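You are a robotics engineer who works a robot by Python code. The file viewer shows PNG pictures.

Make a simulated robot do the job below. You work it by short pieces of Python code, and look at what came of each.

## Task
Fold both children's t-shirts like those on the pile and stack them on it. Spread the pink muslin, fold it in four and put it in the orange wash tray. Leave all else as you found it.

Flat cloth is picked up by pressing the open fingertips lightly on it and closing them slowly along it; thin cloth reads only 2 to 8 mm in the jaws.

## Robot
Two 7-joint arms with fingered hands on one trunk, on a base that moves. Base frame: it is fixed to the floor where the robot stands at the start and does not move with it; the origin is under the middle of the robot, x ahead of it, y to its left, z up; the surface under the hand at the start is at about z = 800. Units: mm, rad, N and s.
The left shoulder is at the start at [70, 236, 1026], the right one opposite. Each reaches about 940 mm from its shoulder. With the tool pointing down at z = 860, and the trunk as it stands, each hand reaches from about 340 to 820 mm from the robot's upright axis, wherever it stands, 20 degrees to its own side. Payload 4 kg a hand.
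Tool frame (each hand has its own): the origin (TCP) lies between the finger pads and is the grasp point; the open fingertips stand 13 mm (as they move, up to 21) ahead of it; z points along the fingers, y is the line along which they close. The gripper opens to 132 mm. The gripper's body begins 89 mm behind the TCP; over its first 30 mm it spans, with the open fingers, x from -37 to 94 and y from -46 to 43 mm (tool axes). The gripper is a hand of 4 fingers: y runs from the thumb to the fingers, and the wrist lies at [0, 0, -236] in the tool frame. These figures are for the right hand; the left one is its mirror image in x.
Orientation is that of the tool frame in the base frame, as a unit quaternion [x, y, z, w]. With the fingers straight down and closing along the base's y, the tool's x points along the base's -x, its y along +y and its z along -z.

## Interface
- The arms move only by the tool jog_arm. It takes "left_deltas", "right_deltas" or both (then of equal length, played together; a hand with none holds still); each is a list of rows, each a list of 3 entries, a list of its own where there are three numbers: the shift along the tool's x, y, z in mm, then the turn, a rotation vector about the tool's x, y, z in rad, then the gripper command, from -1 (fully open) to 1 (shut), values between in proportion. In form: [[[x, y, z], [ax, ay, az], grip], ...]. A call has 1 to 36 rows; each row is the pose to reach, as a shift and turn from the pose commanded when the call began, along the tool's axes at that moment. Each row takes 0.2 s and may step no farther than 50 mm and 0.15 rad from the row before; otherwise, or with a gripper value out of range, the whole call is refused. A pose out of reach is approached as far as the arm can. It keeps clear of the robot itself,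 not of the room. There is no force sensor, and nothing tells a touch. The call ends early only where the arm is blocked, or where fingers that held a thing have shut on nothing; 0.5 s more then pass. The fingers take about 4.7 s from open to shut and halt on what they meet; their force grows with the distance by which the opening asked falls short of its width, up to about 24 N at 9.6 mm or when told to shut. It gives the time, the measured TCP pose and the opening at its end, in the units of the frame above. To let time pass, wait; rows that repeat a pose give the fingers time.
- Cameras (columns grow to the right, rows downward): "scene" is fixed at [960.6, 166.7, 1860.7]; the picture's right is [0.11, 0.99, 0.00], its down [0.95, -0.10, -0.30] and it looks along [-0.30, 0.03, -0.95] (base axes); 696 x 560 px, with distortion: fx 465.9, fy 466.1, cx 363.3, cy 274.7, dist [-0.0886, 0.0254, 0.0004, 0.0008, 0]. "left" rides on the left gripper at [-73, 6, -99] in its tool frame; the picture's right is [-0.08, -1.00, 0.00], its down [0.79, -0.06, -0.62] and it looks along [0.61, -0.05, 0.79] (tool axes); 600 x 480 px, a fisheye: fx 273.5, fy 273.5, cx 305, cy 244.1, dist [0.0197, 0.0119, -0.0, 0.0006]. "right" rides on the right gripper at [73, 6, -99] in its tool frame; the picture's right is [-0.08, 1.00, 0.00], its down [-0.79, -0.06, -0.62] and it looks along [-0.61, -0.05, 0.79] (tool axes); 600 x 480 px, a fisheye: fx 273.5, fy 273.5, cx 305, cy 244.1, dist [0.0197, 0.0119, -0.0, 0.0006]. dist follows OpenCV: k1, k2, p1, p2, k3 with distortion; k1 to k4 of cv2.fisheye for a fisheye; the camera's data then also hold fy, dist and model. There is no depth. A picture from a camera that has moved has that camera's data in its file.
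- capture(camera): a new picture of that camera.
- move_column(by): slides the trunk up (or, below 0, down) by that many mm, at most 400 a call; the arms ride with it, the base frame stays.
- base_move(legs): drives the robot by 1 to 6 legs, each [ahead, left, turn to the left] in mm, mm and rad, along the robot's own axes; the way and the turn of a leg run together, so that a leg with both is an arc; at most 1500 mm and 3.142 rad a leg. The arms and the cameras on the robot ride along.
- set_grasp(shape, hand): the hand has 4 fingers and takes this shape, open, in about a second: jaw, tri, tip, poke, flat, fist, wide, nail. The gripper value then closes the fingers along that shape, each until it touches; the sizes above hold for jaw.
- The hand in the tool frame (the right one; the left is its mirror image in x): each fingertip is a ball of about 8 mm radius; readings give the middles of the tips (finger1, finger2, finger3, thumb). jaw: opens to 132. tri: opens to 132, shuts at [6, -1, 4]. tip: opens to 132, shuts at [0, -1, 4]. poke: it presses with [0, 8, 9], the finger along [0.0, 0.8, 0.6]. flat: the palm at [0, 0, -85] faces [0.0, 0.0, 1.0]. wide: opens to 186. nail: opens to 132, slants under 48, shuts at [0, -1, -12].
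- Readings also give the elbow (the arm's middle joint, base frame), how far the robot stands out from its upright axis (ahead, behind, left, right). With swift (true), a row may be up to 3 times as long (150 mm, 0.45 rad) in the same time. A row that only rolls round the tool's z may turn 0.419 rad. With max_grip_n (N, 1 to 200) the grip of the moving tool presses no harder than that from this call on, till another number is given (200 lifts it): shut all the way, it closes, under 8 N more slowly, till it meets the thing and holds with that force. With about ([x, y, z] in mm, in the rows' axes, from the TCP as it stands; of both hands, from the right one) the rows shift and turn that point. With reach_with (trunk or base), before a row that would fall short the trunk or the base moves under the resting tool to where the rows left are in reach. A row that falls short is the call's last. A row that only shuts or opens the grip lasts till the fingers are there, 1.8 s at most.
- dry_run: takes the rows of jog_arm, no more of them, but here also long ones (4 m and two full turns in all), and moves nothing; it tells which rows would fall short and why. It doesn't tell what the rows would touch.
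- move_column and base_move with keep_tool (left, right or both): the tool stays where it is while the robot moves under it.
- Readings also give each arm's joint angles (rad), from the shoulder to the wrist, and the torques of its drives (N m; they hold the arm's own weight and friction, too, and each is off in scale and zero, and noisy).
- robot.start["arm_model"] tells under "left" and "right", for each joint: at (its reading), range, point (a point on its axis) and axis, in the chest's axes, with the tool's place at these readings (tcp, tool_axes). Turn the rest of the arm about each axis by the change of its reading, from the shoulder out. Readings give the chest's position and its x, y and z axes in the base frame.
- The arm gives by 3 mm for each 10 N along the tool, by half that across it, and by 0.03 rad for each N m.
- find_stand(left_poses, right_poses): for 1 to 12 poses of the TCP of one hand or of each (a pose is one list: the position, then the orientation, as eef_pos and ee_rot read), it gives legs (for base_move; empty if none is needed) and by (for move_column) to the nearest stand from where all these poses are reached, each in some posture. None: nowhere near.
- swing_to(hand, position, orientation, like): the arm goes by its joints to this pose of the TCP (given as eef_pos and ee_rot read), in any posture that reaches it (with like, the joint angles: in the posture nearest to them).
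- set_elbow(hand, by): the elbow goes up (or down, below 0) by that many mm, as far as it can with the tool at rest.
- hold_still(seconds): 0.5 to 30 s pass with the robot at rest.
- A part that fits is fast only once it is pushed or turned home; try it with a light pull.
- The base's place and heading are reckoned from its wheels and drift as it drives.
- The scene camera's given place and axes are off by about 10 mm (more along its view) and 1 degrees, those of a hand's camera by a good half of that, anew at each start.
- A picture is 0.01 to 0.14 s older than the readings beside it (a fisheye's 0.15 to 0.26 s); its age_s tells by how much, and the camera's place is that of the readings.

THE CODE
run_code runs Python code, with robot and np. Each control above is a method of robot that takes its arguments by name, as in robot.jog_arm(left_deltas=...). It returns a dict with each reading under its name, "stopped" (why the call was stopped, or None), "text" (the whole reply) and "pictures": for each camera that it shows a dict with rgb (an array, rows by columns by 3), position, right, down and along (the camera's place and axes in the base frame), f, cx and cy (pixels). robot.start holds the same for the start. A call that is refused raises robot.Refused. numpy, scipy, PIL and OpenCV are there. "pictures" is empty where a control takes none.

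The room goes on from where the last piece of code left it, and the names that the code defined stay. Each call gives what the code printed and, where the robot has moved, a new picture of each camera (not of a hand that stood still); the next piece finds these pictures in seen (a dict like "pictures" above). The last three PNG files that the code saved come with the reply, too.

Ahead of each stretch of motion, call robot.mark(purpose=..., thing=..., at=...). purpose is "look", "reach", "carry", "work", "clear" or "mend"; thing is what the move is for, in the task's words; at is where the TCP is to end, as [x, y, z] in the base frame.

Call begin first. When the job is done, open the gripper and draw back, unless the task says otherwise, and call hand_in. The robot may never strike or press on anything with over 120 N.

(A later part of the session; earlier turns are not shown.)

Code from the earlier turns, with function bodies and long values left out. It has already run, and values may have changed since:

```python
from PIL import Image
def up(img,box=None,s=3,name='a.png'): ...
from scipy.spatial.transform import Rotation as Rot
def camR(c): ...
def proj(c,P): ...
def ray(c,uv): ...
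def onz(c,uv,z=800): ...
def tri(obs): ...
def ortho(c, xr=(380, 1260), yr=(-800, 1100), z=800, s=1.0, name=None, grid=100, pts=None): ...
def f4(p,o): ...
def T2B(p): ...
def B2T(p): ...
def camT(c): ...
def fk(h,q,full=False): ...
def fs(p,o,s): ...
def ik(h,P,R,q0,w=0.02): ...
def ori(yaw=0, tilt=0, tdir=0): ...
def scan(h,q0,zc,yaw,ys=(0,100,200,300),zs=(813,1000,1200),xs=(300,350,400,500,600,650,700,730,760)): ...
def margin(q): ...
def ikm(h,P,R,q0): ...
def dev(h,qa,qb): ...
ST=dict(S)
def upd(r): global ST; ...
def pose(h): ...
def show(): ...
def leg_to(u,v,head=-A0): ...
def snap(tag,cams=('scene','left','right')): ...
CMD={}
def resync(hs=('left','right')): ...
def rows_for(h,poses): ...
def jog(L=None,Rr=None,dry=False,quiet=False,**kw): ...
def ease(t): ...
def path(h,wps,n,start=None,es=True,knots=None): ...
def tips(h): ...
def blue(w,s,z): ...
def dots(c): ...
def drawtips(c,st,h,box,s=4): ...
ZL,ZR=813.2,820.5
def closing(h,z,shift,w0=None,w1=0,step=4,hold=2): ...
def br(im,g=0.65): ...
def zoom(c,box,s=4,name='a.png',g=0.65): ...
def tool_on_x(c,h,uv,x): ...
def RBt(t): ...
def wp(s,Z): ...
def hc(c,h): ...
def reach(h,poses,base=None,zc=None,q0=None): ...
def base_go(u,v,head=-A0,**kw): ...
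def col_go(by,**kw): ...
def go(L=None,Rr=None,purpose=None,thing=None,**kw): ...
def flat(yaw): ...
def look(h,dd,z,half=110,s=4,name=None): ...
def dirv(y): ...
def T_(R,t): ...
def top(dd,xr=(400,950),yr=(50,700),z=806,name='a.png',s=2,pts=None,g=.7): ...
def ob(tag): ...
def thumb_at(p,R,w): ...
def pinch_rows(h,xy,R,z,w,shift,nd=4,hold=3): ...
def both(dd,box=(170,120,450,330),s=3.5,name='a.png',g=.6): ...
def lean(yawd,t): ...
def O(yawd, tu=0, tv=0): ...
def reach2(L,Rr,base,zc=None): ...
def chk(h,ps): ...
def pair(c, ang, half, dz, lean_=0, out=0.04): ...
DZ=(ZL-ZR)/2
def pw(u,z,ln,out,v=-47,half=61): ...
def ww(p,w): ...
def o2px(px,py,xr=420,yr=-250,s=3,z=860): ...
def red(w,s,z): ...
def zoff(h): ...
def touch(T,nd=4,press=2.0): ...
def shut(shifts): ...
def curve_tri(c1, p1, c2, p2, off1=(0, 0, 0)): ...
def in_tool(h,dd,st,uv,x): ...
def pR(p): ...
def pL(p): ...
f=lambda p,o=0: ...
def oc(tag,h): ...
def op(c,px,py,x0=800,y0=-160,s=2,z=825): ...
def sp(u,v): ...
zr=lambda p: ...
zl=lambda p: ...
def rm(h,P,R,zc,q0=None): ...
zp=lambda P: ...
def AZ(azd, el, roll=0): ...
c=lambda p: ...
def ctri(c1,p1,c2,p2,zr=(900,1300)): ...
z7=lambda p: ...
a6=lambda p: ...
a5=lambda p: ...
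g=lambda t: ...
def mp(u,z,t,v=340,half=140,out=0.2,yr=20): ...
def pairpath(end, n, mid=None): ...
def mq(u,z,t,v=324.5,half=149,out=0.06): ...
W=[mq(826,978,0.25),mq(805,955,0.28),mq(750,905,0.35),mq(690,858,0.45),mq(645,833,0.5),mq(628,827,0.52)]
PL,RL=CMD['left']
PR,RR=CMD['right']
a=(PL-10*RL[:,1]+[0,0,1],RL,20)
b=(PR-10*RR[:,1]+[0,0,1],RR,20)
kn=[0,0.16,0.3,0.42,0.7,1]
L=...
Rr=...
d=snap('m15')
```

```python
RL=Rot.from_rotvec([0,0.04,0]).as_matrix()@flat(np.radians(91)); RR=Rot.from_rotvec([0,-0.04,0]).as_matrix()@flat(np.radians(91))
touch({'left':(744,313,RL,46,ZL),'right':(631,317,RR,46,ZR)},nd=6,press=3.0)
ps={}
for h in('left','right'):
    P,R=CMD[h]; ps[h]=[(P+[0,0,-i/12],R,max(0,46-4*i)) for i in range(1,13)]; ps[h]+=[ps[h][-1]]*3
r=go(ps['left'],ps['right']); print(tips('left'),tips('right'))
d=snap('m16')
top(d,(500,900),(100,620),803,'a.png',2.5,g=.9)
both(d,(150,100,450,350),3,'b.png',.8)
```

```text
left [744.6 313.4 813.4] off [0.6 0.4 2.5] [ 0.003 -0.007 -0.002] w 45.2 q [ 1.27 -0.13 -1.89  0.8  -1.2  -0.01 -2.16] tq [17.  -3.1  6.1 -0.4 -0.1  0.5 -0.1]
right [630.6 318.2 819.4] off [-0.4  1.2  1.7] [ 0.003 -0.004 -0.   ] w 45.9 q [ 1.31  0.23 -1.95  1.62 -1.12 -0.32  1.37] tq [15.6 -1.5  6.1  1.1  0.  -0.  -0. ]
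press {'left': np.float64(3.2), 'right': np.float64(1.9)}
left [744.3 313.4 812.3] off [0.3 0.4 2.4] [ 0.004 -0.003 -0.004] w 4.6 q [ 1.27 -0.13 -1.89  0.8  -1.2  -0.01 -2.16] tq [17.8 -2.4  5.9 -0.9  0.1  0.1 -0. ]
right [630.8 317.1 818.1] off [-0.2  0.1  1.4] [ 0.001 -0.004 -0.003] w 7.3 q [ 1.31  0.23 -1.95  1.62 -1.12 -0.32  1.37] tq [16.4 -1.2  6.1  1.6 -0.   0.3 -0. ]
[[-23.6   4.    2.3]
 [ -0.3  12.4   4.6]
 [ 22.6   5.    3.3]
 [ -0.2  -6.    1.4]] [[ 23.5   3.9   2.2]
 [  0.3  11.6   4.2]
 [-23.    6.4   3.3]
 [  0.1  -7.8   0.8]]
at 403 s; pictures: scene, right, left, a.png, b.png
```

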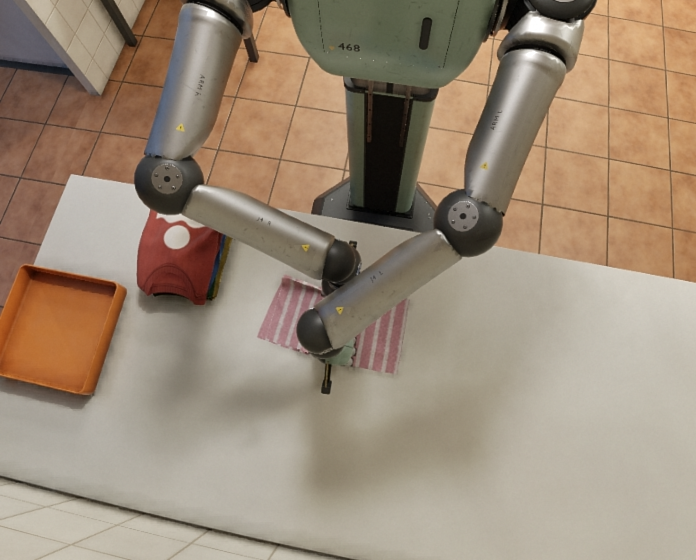

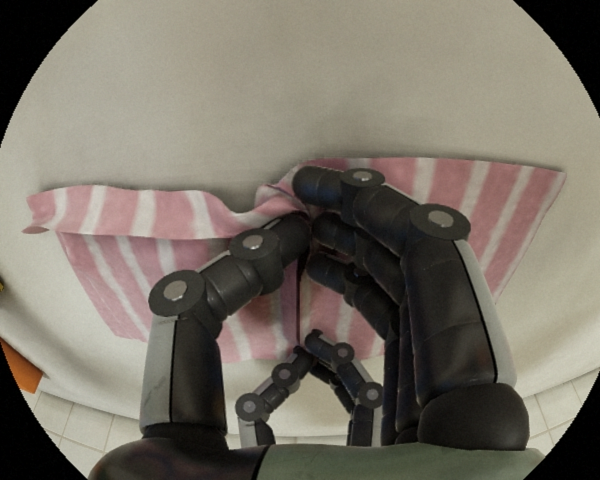

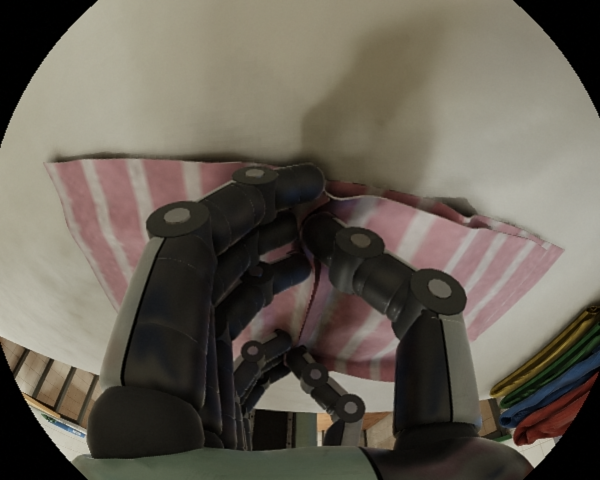

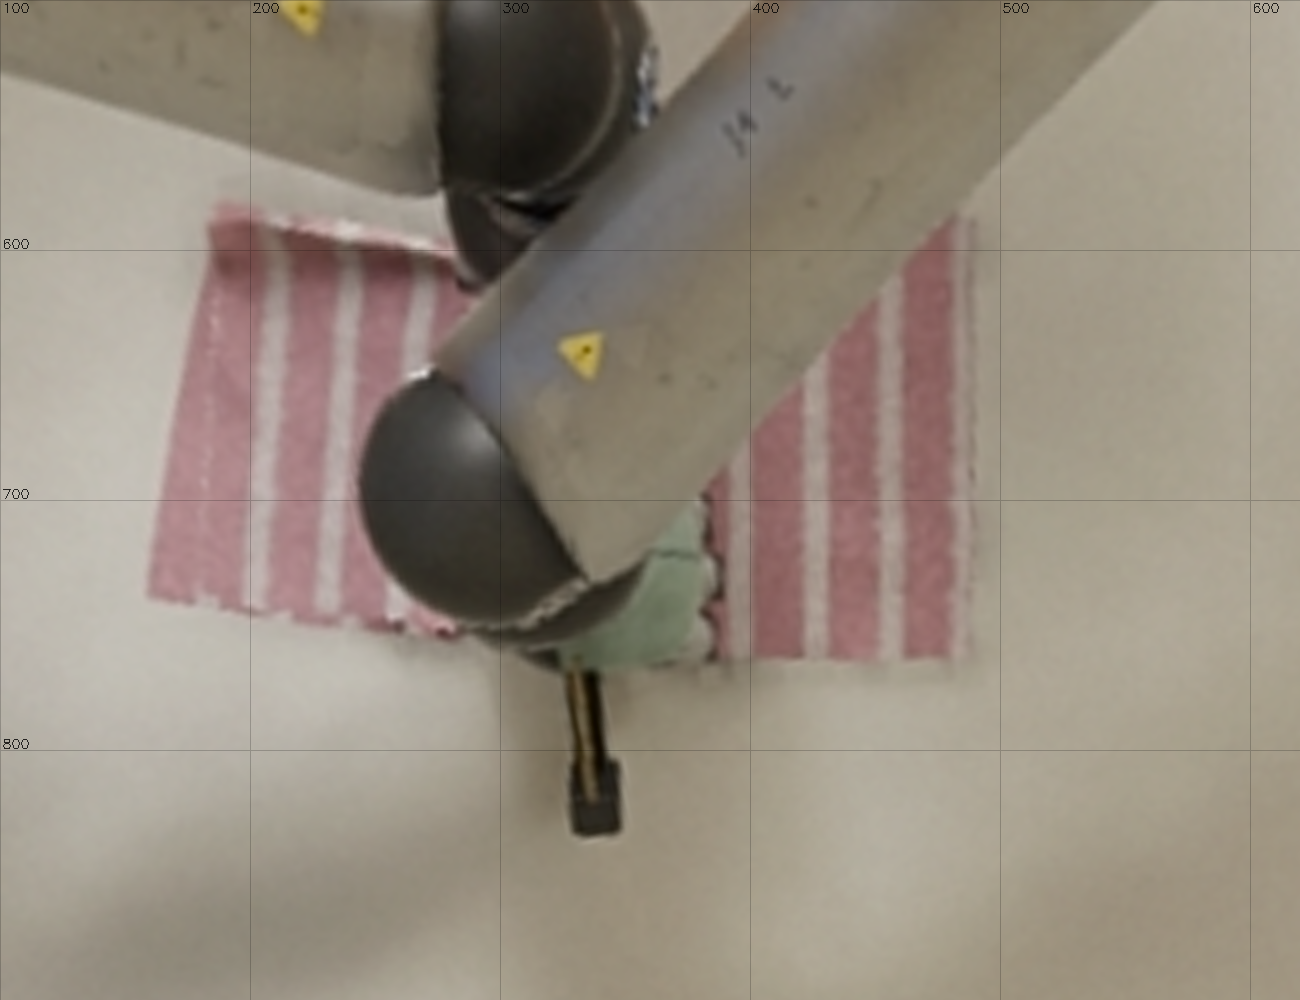

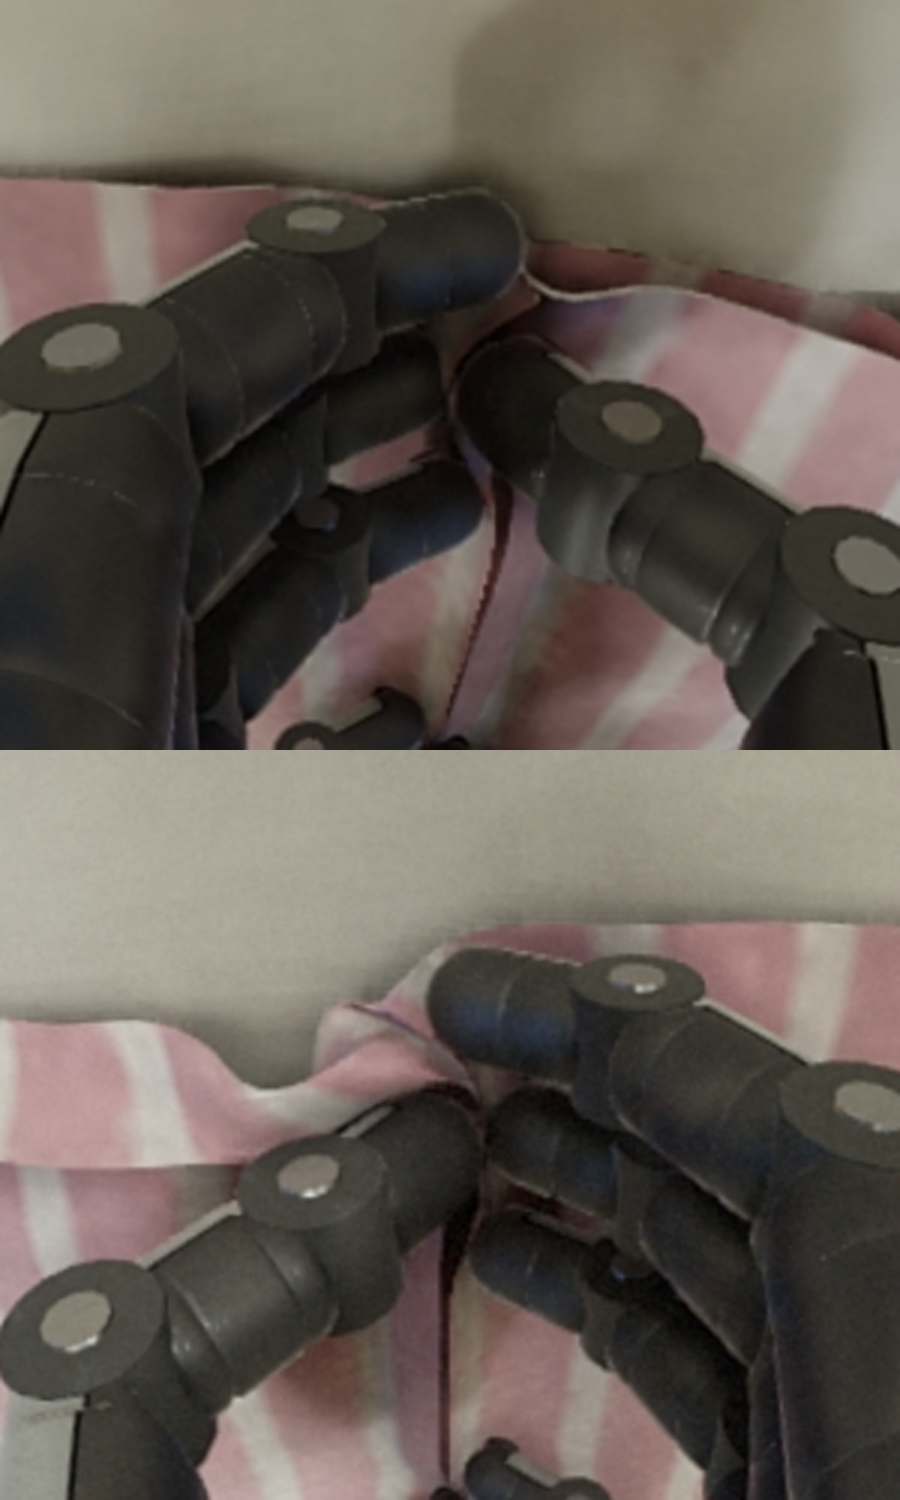

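```python
d=snap('m17'); print(tips('left'),tips('right'),ST['left_grip_width'],ST['right_grip_width'])
zoom(d['left'],(240,140,580,400),4,'a.png',.6); zoom(d['right'],(10,140,400,380),3.5,'b.png',.7); zoom(d['left'],(270,165,370,345),8,'c.png',.45)
```

```text
[[-23.6   4.    2.3]
 [ -0.3  12.4   4.6]
 [ 22.6   5.    3.3]
 [ -0.2  -6.    1.4]] [[ 23.5   3.9   2.2]
 [  0.3  11.6   4.2]
 [-23.    6.4   3.3]
 [  0.1  -7.8   0.8]] 4.6 7.3
at 403 s; pictures: a.png, b.png, c.png
```

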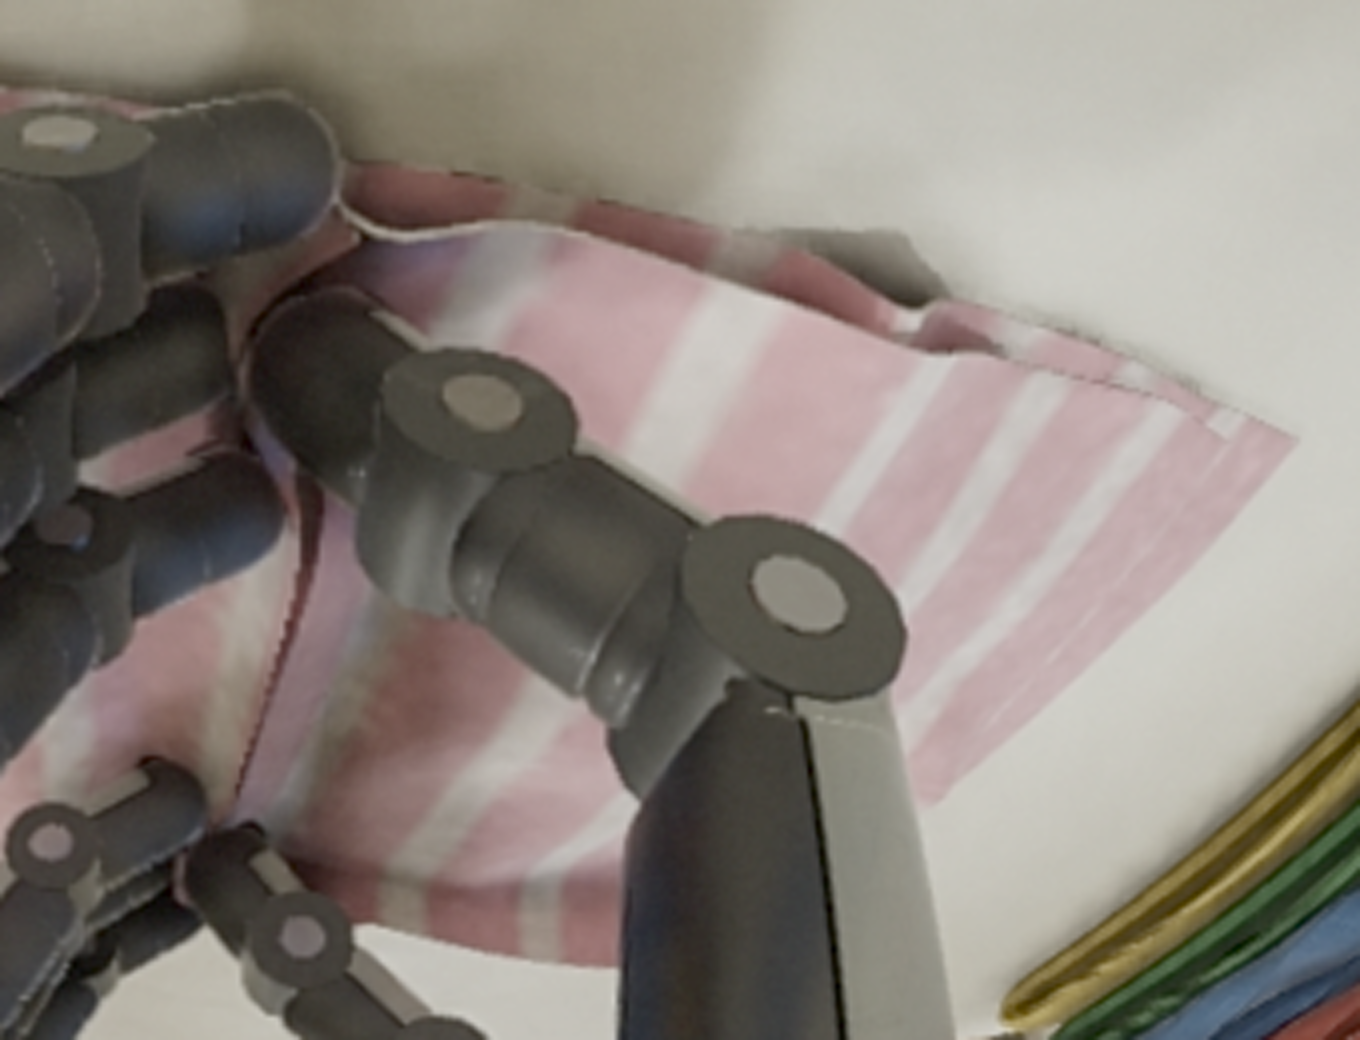

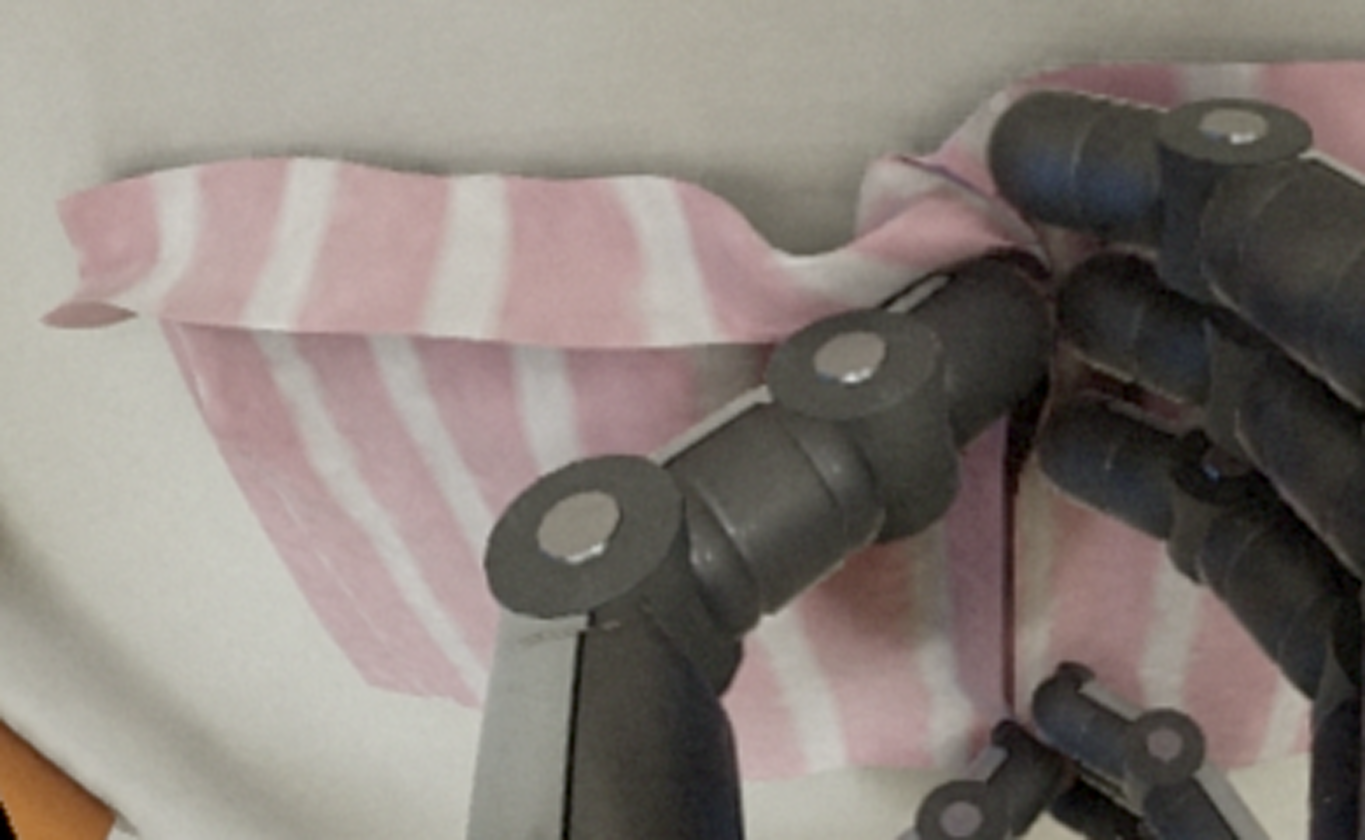

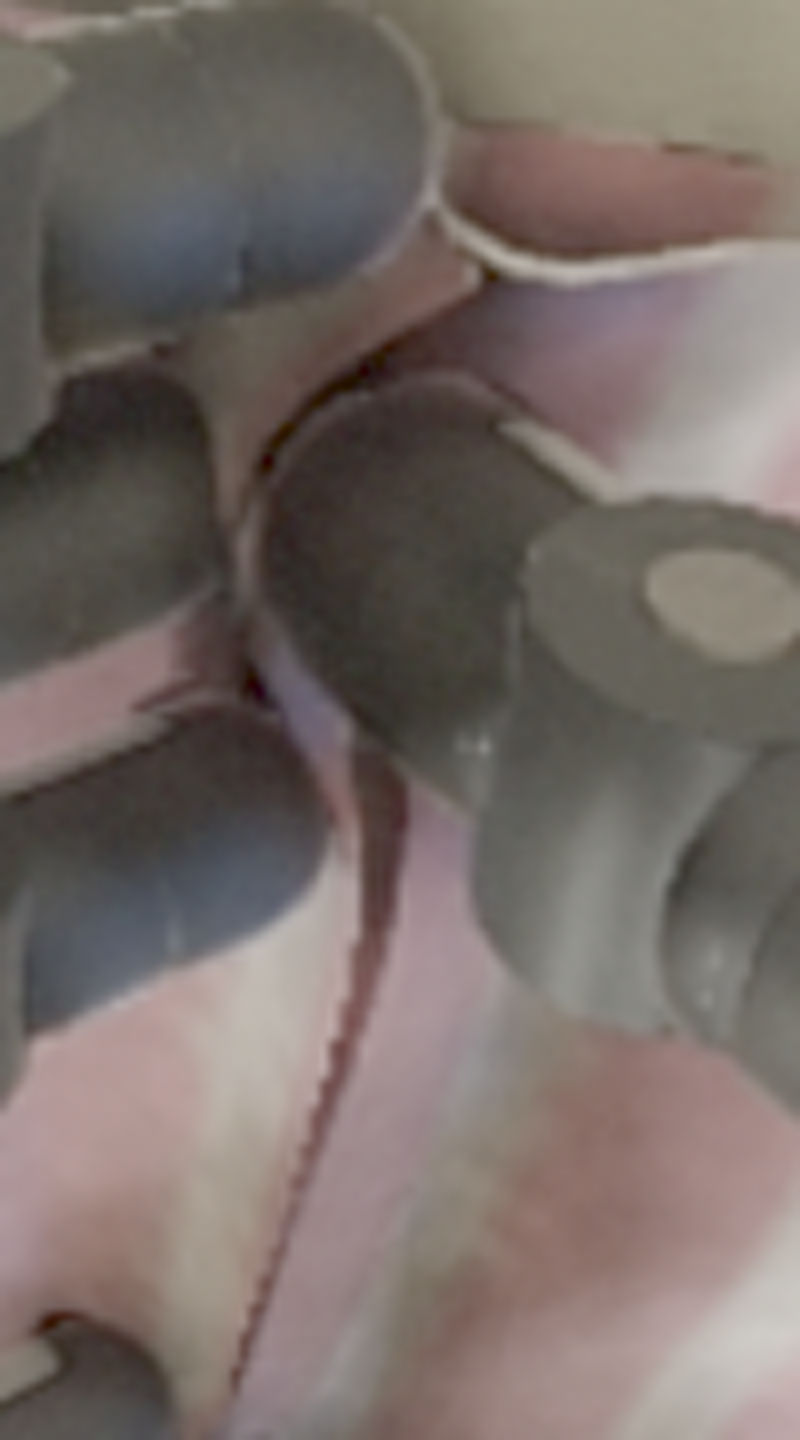

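```python
L=path('left',[(CMD['left'][0]+[0.5,0,38],CMD['left'][1],0)],7); Rr=path('right',[(CMD['right'][0]+[-0.5,0,38],CMD['right'][1],0)],7)
r=go(L,Rr,'work','pink muslin'); print(tips('left'),tips('right'))
d=snap('m18')
zoom(d['left'],(60,120,560,400),2.8,'a.png',.6); zoom(d['right'],(40,110,560,390),2.8,'b.png',.7)
top(d,(500,900),(100,620),803,'c.png',2.5,g=.9)
```

```text
left [744.3 313.4 848.2] off [-0.2  0.4  0.3] [ 0.002 -0.001 -0.004] w 0.0 q [ 1.33 -0.08 -1.85  0.92 -1.26 -0.02 -2.1 ] tq [21.1 -2.7  8.3 -2.   0.3 -0.2 -0.2]
right [630.1 317.1 854.3] off [-0.4  0.1 -0.4] [-0.001 -0.003 -0.003] w 4.6 q [ 1.36  0.25 -1.9   1.71 -1.2  -0.3   1.44] tq [17.8 -1.9  7.9  2.3  0.1  0.5  0. ]
[[-22.3   0.5   1.3]
 [  0.   12.1   6. ]
 [ 23.1   2.8   2.3]
 [  0.4  -4.1   1.1]] [[ 23.1   2.6   1.9]
 [ -0.5  11.    4.8]
 [-23.1   5.    2.5]
 [  0.7  -6.4   1. ]]
at 405 s; pictures: scene, right, left, a.png, b.png, c.png
```

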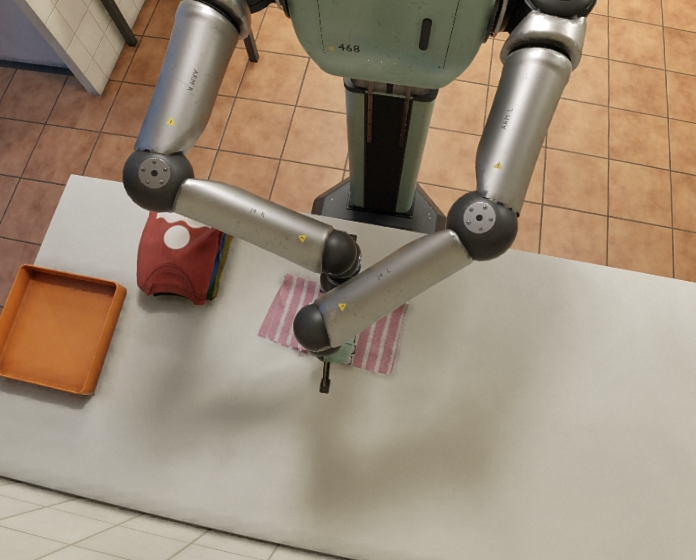

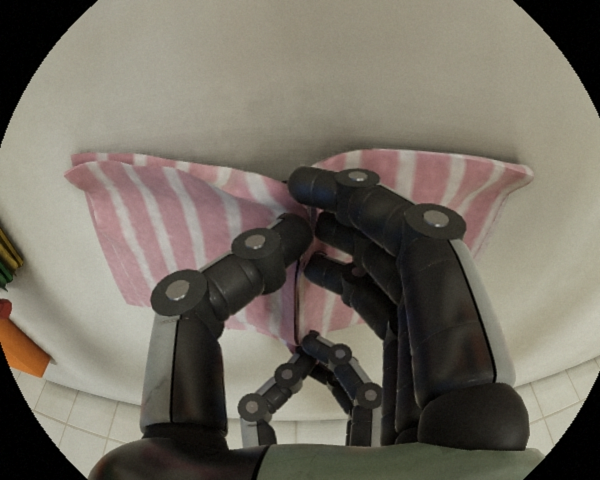

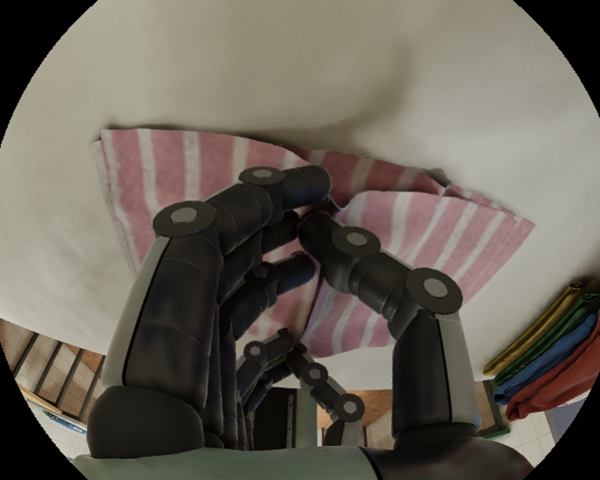

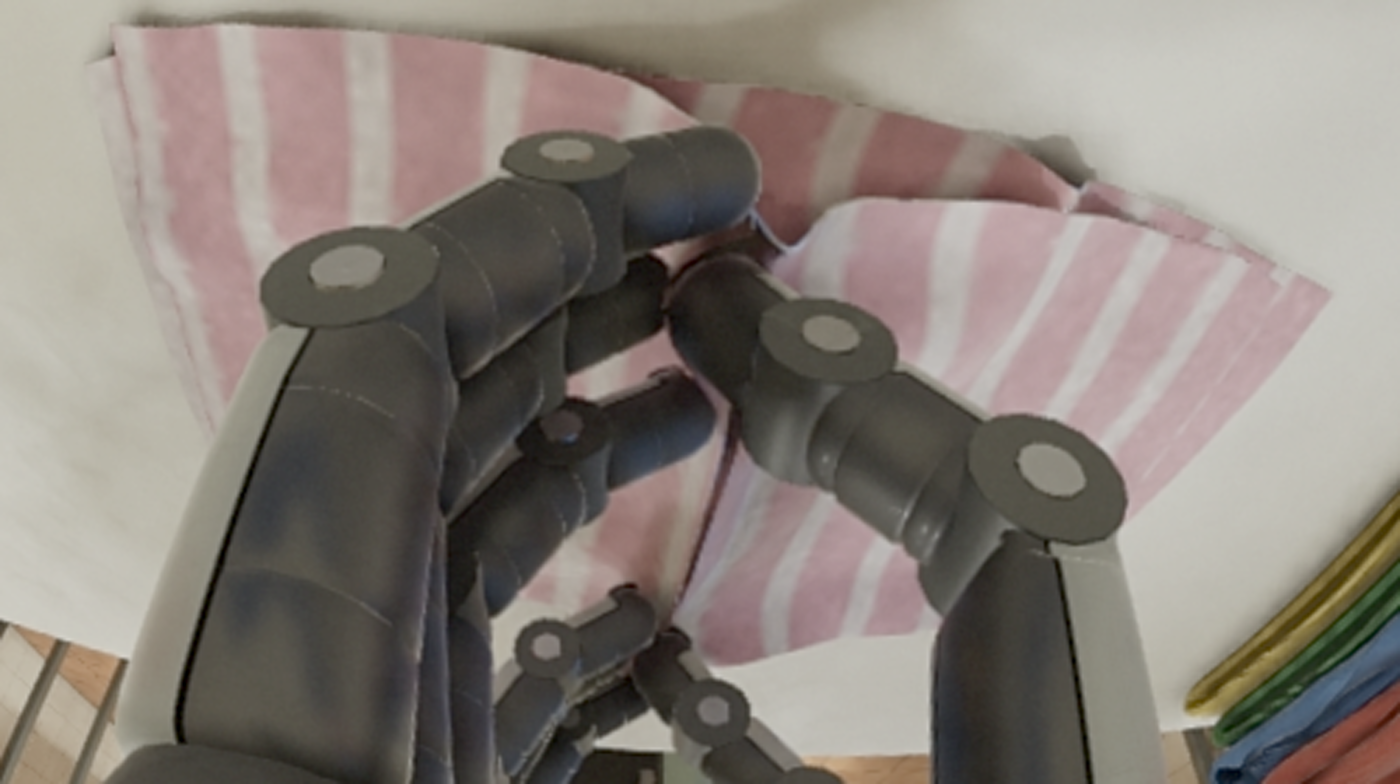

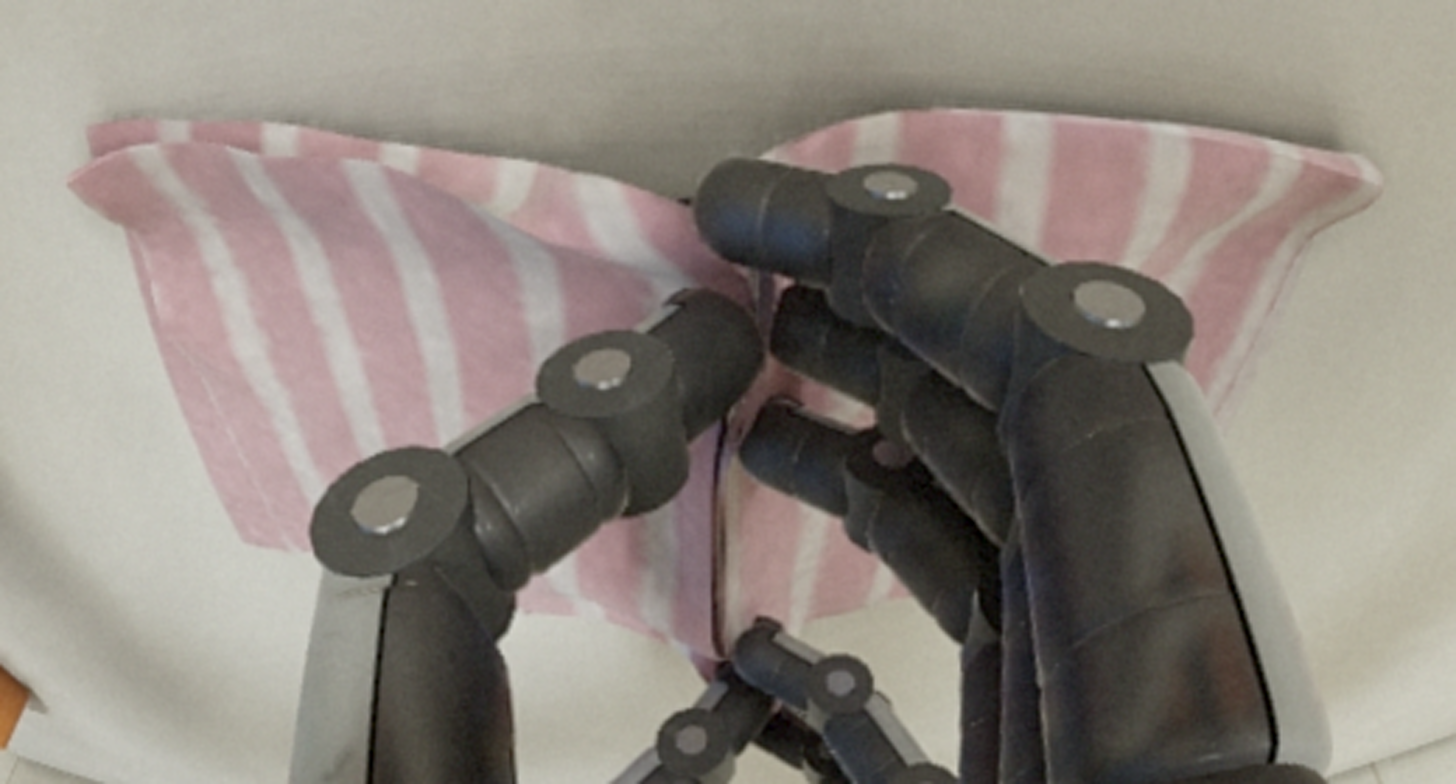

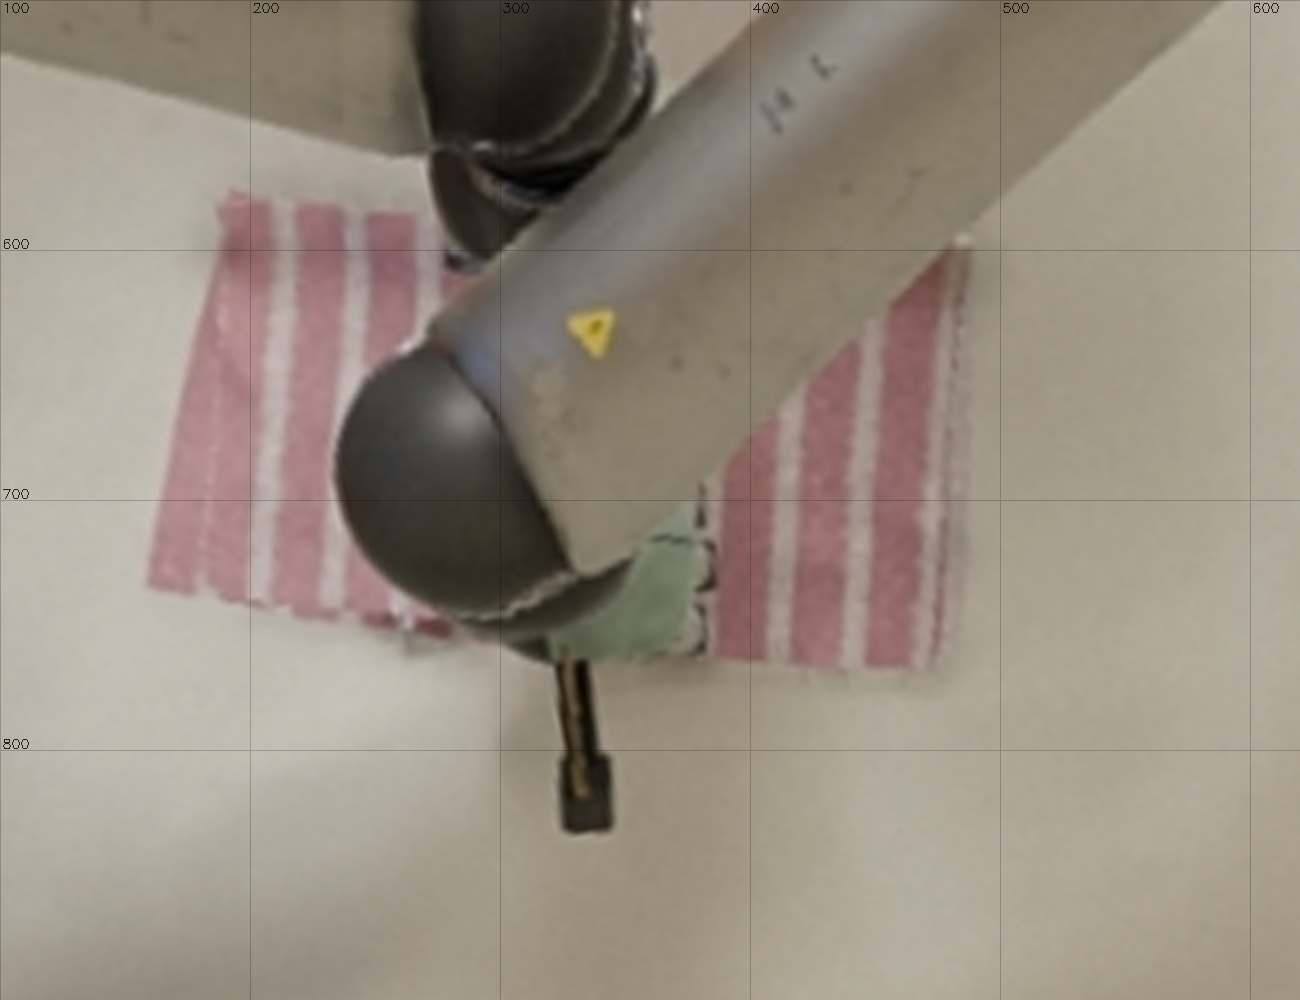

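```python
RL=CMD['left'][1]; RR=CMD['right'][1]
pl=np.array([744,313,ZL-1.8]); pr=np.array([631,317,ZR+2])
L=path('left',[(pl,RL,0)],6); Rr=path('right',[(pr,RR,0)],6)
L+=[(pl,RL,min(50,5*i)) for i in range(1,12)]; Rr+=[Rr[-1]]*11
r=go(L,Rr,'mend','pink muslin'); print(tips('left'),tips('right'))
d=snap('m19')
zoom(d['left'],(20,120,580,400),2.5,'a.png',.6); zoom(d['right'],(20,110,580,390),2.5,'b.png',.7)
top(d,(500,900),(100,620),803,'c.png',2.5,g=.9)
```

```text
left [744.5 314.5 812.3] off [0.5 1.5 0.9] [ 0.007 -0.005 -0.002] w 42.2 q [ 1.27 -0.13 -1.9   0.8  -1.2  -0.01 -2.16] tq [19.1 -4.4  6.5 -1.3  0.3  0.4 -0.2]
right [630.5 317.2 822.8] off [-0.5  0.2  0.3] [-0.001 -0.003 -0.003] w 3.6 q [ 1.31  0.23 -1.93  1.63 -1.14 -0.32  1.38] tq [18.1 -2.   7.9  2.3  0.1  0.   0. ]
[[-23.1  26.2   5.2]
 [  1.3  26.    3.7]
 [ 23.5  24.5   4. ]
 [ -0.6 -28.5   1.8]] [[ 22.3   1.    3.4]
 [ -0.5  11.    4.8]
 [-22.7   4.6   3.4]
 [  0.1  -5.8  -0.3]]
at 409 s; pictures: scene, right, left, a.png, b.png, c.png
```

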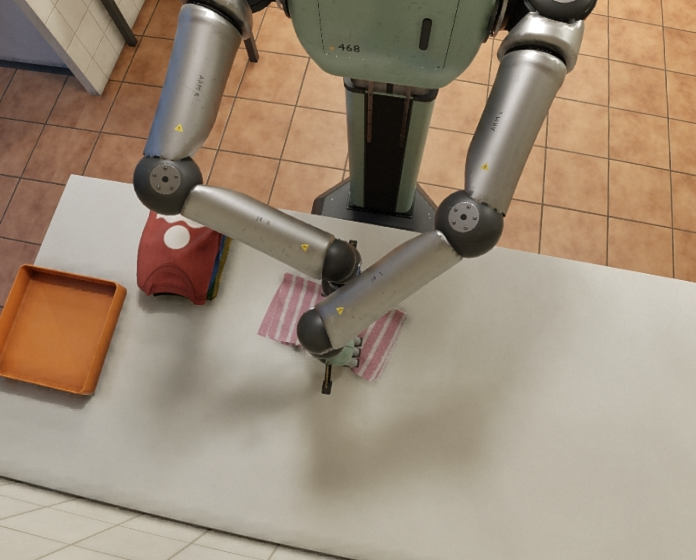

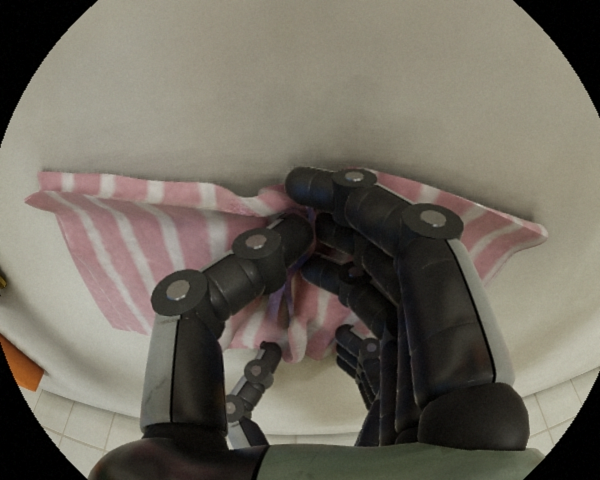

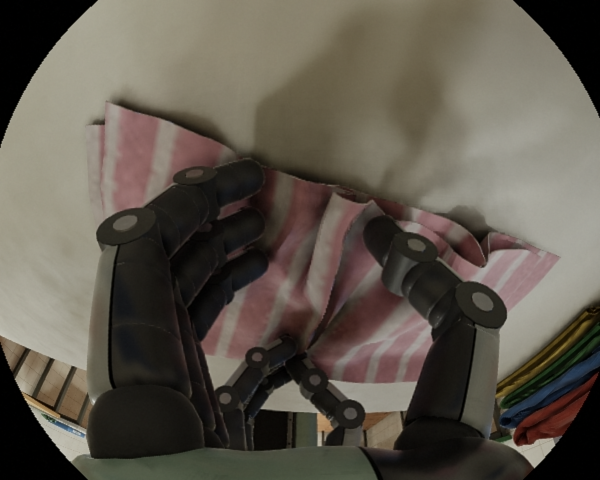

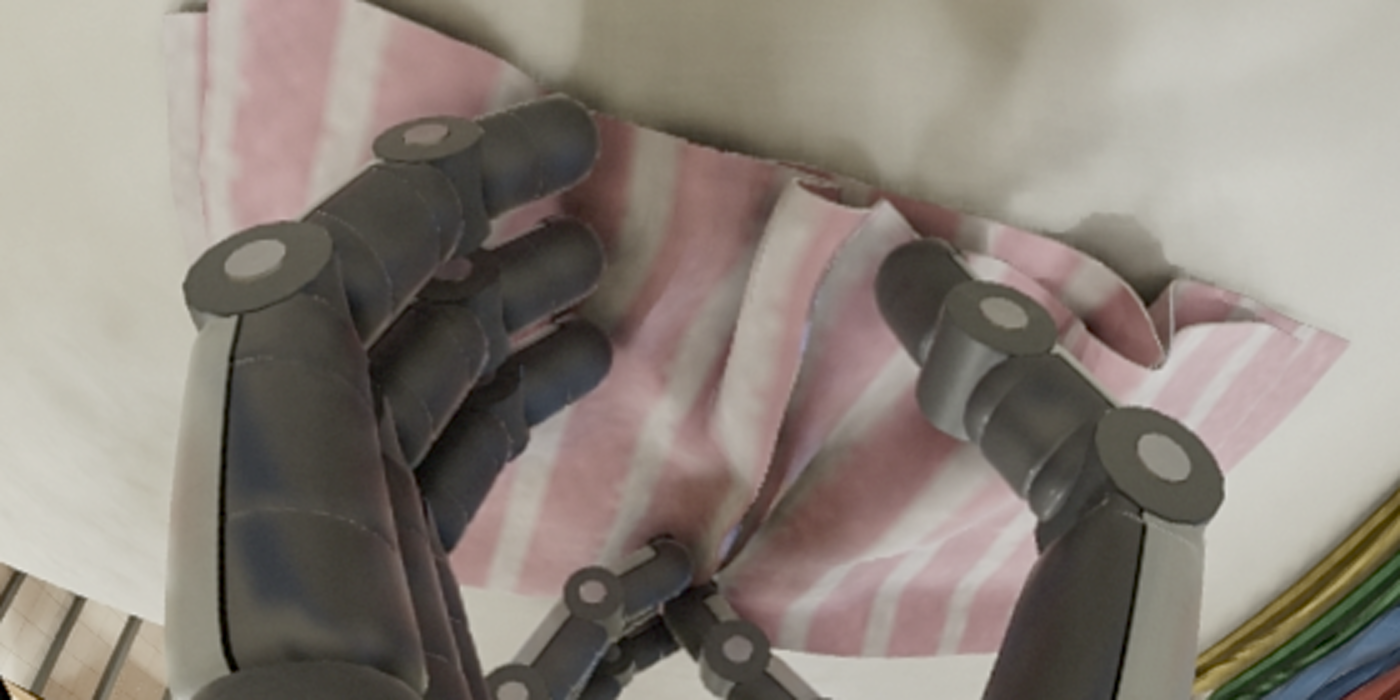

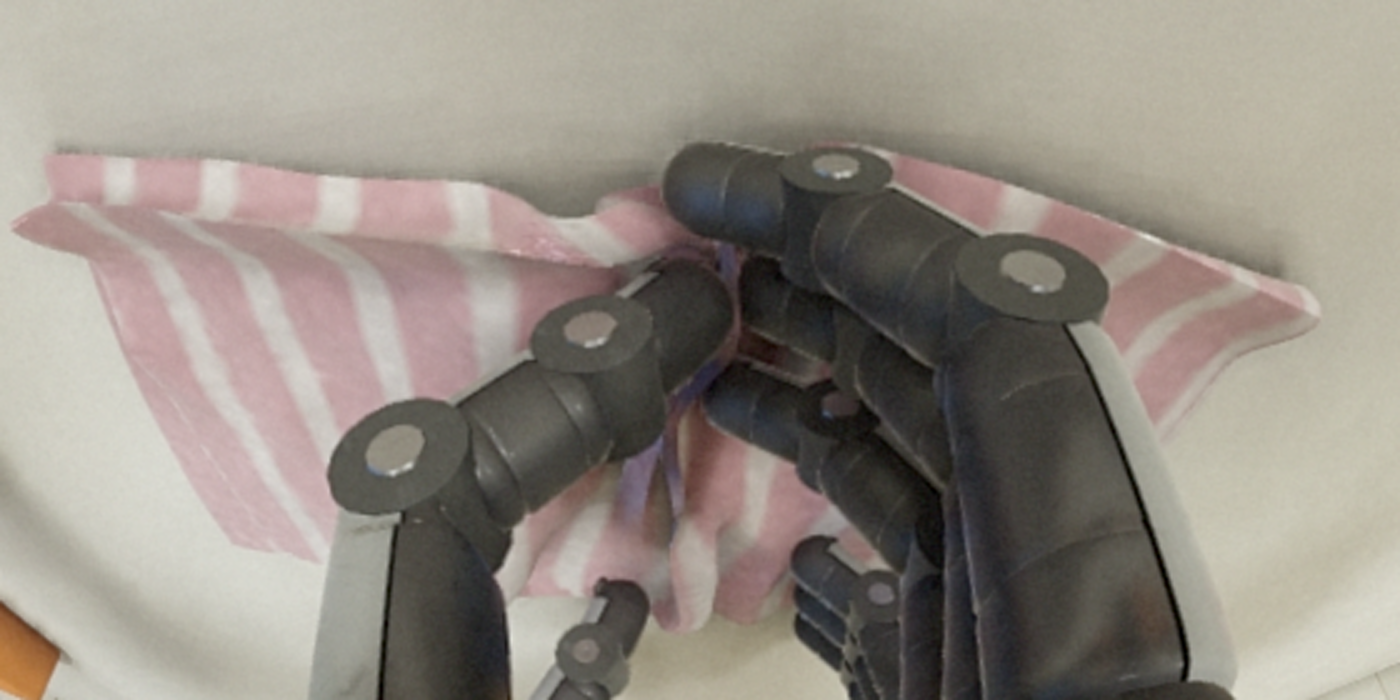

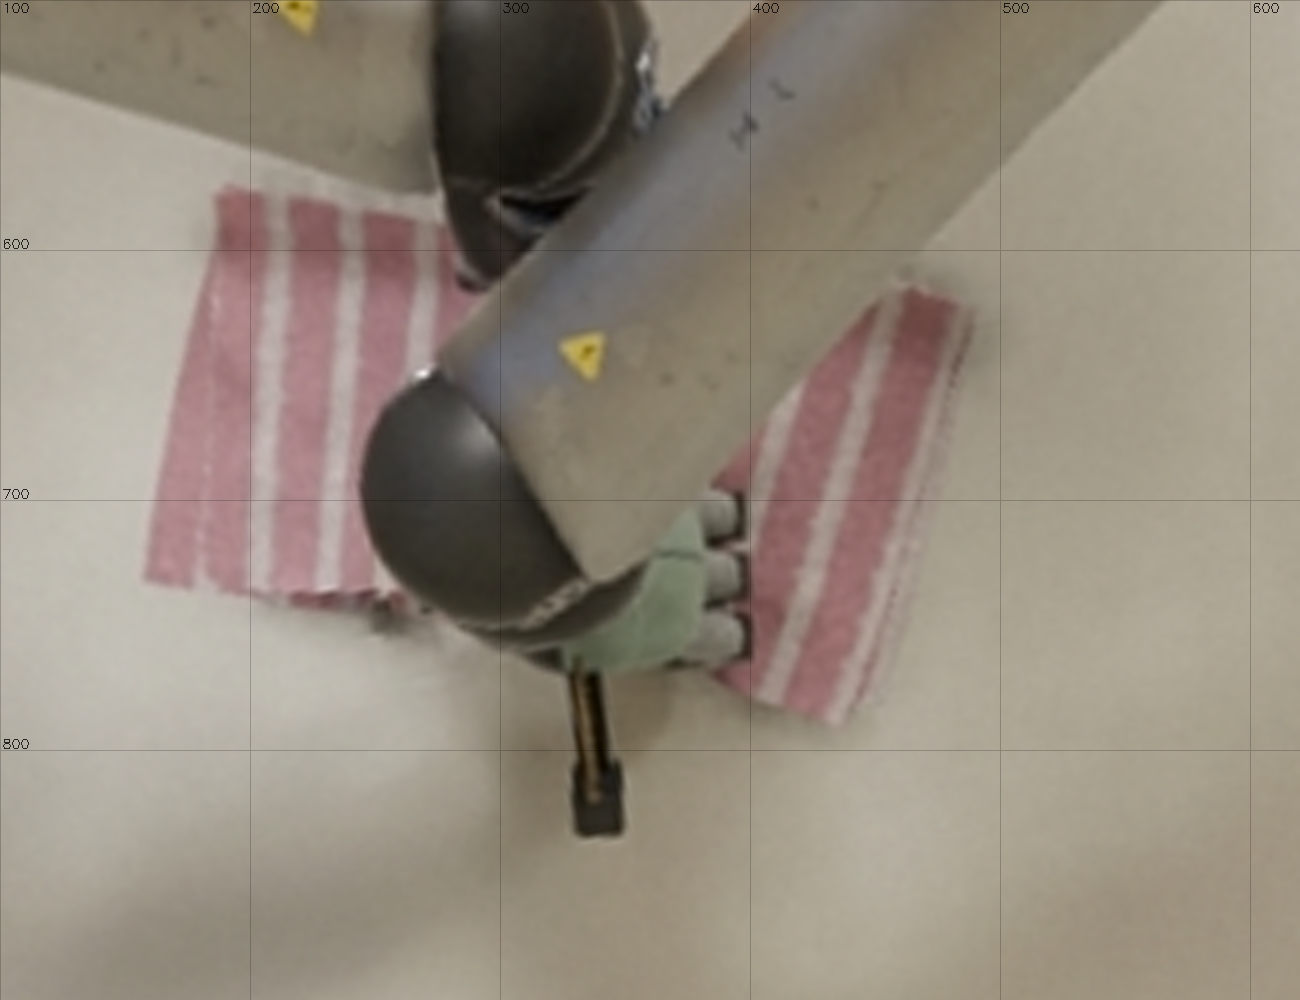

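```python
show()
d=snap('c2_0')
```

```text
left T [744.5 314.5 812.3] w 42.2 q [ 1.27 -0.13 -1.9   0.8  -1.2  -0.01 -2.16] z [-0.036  0.021 -0.999] y [-0.015  1.     0.021]
right T [630.5 317.2 822.8] w 3.6 q [ 1.31  0.23 -1.93  1.63 -1.14 -0.32  1.38] z [ 0.043  0.013 -0.999] y [-0.015  1.     0.012]
base [278.2, 270.4, -0.281] chest [284.2, 269.1, 1350.3] t 409.2
at 410 s; pictures: none, as the robot has not moved
```

```python
top(d,xr=(450,950),yr=(50,650),s=2,name='a.png')
Image.fromarray(np.hstack([br(d['left']['rgb'],.7),br(d['right']['rgb'],.7)])).resize((1800,720)).save('b.png')
Image.fromarray(d['scene']['rgb']).resize((1392,1120)).save('c.png')
```

```text
at 410 s; pictures: a.png, b.png, c.png
```

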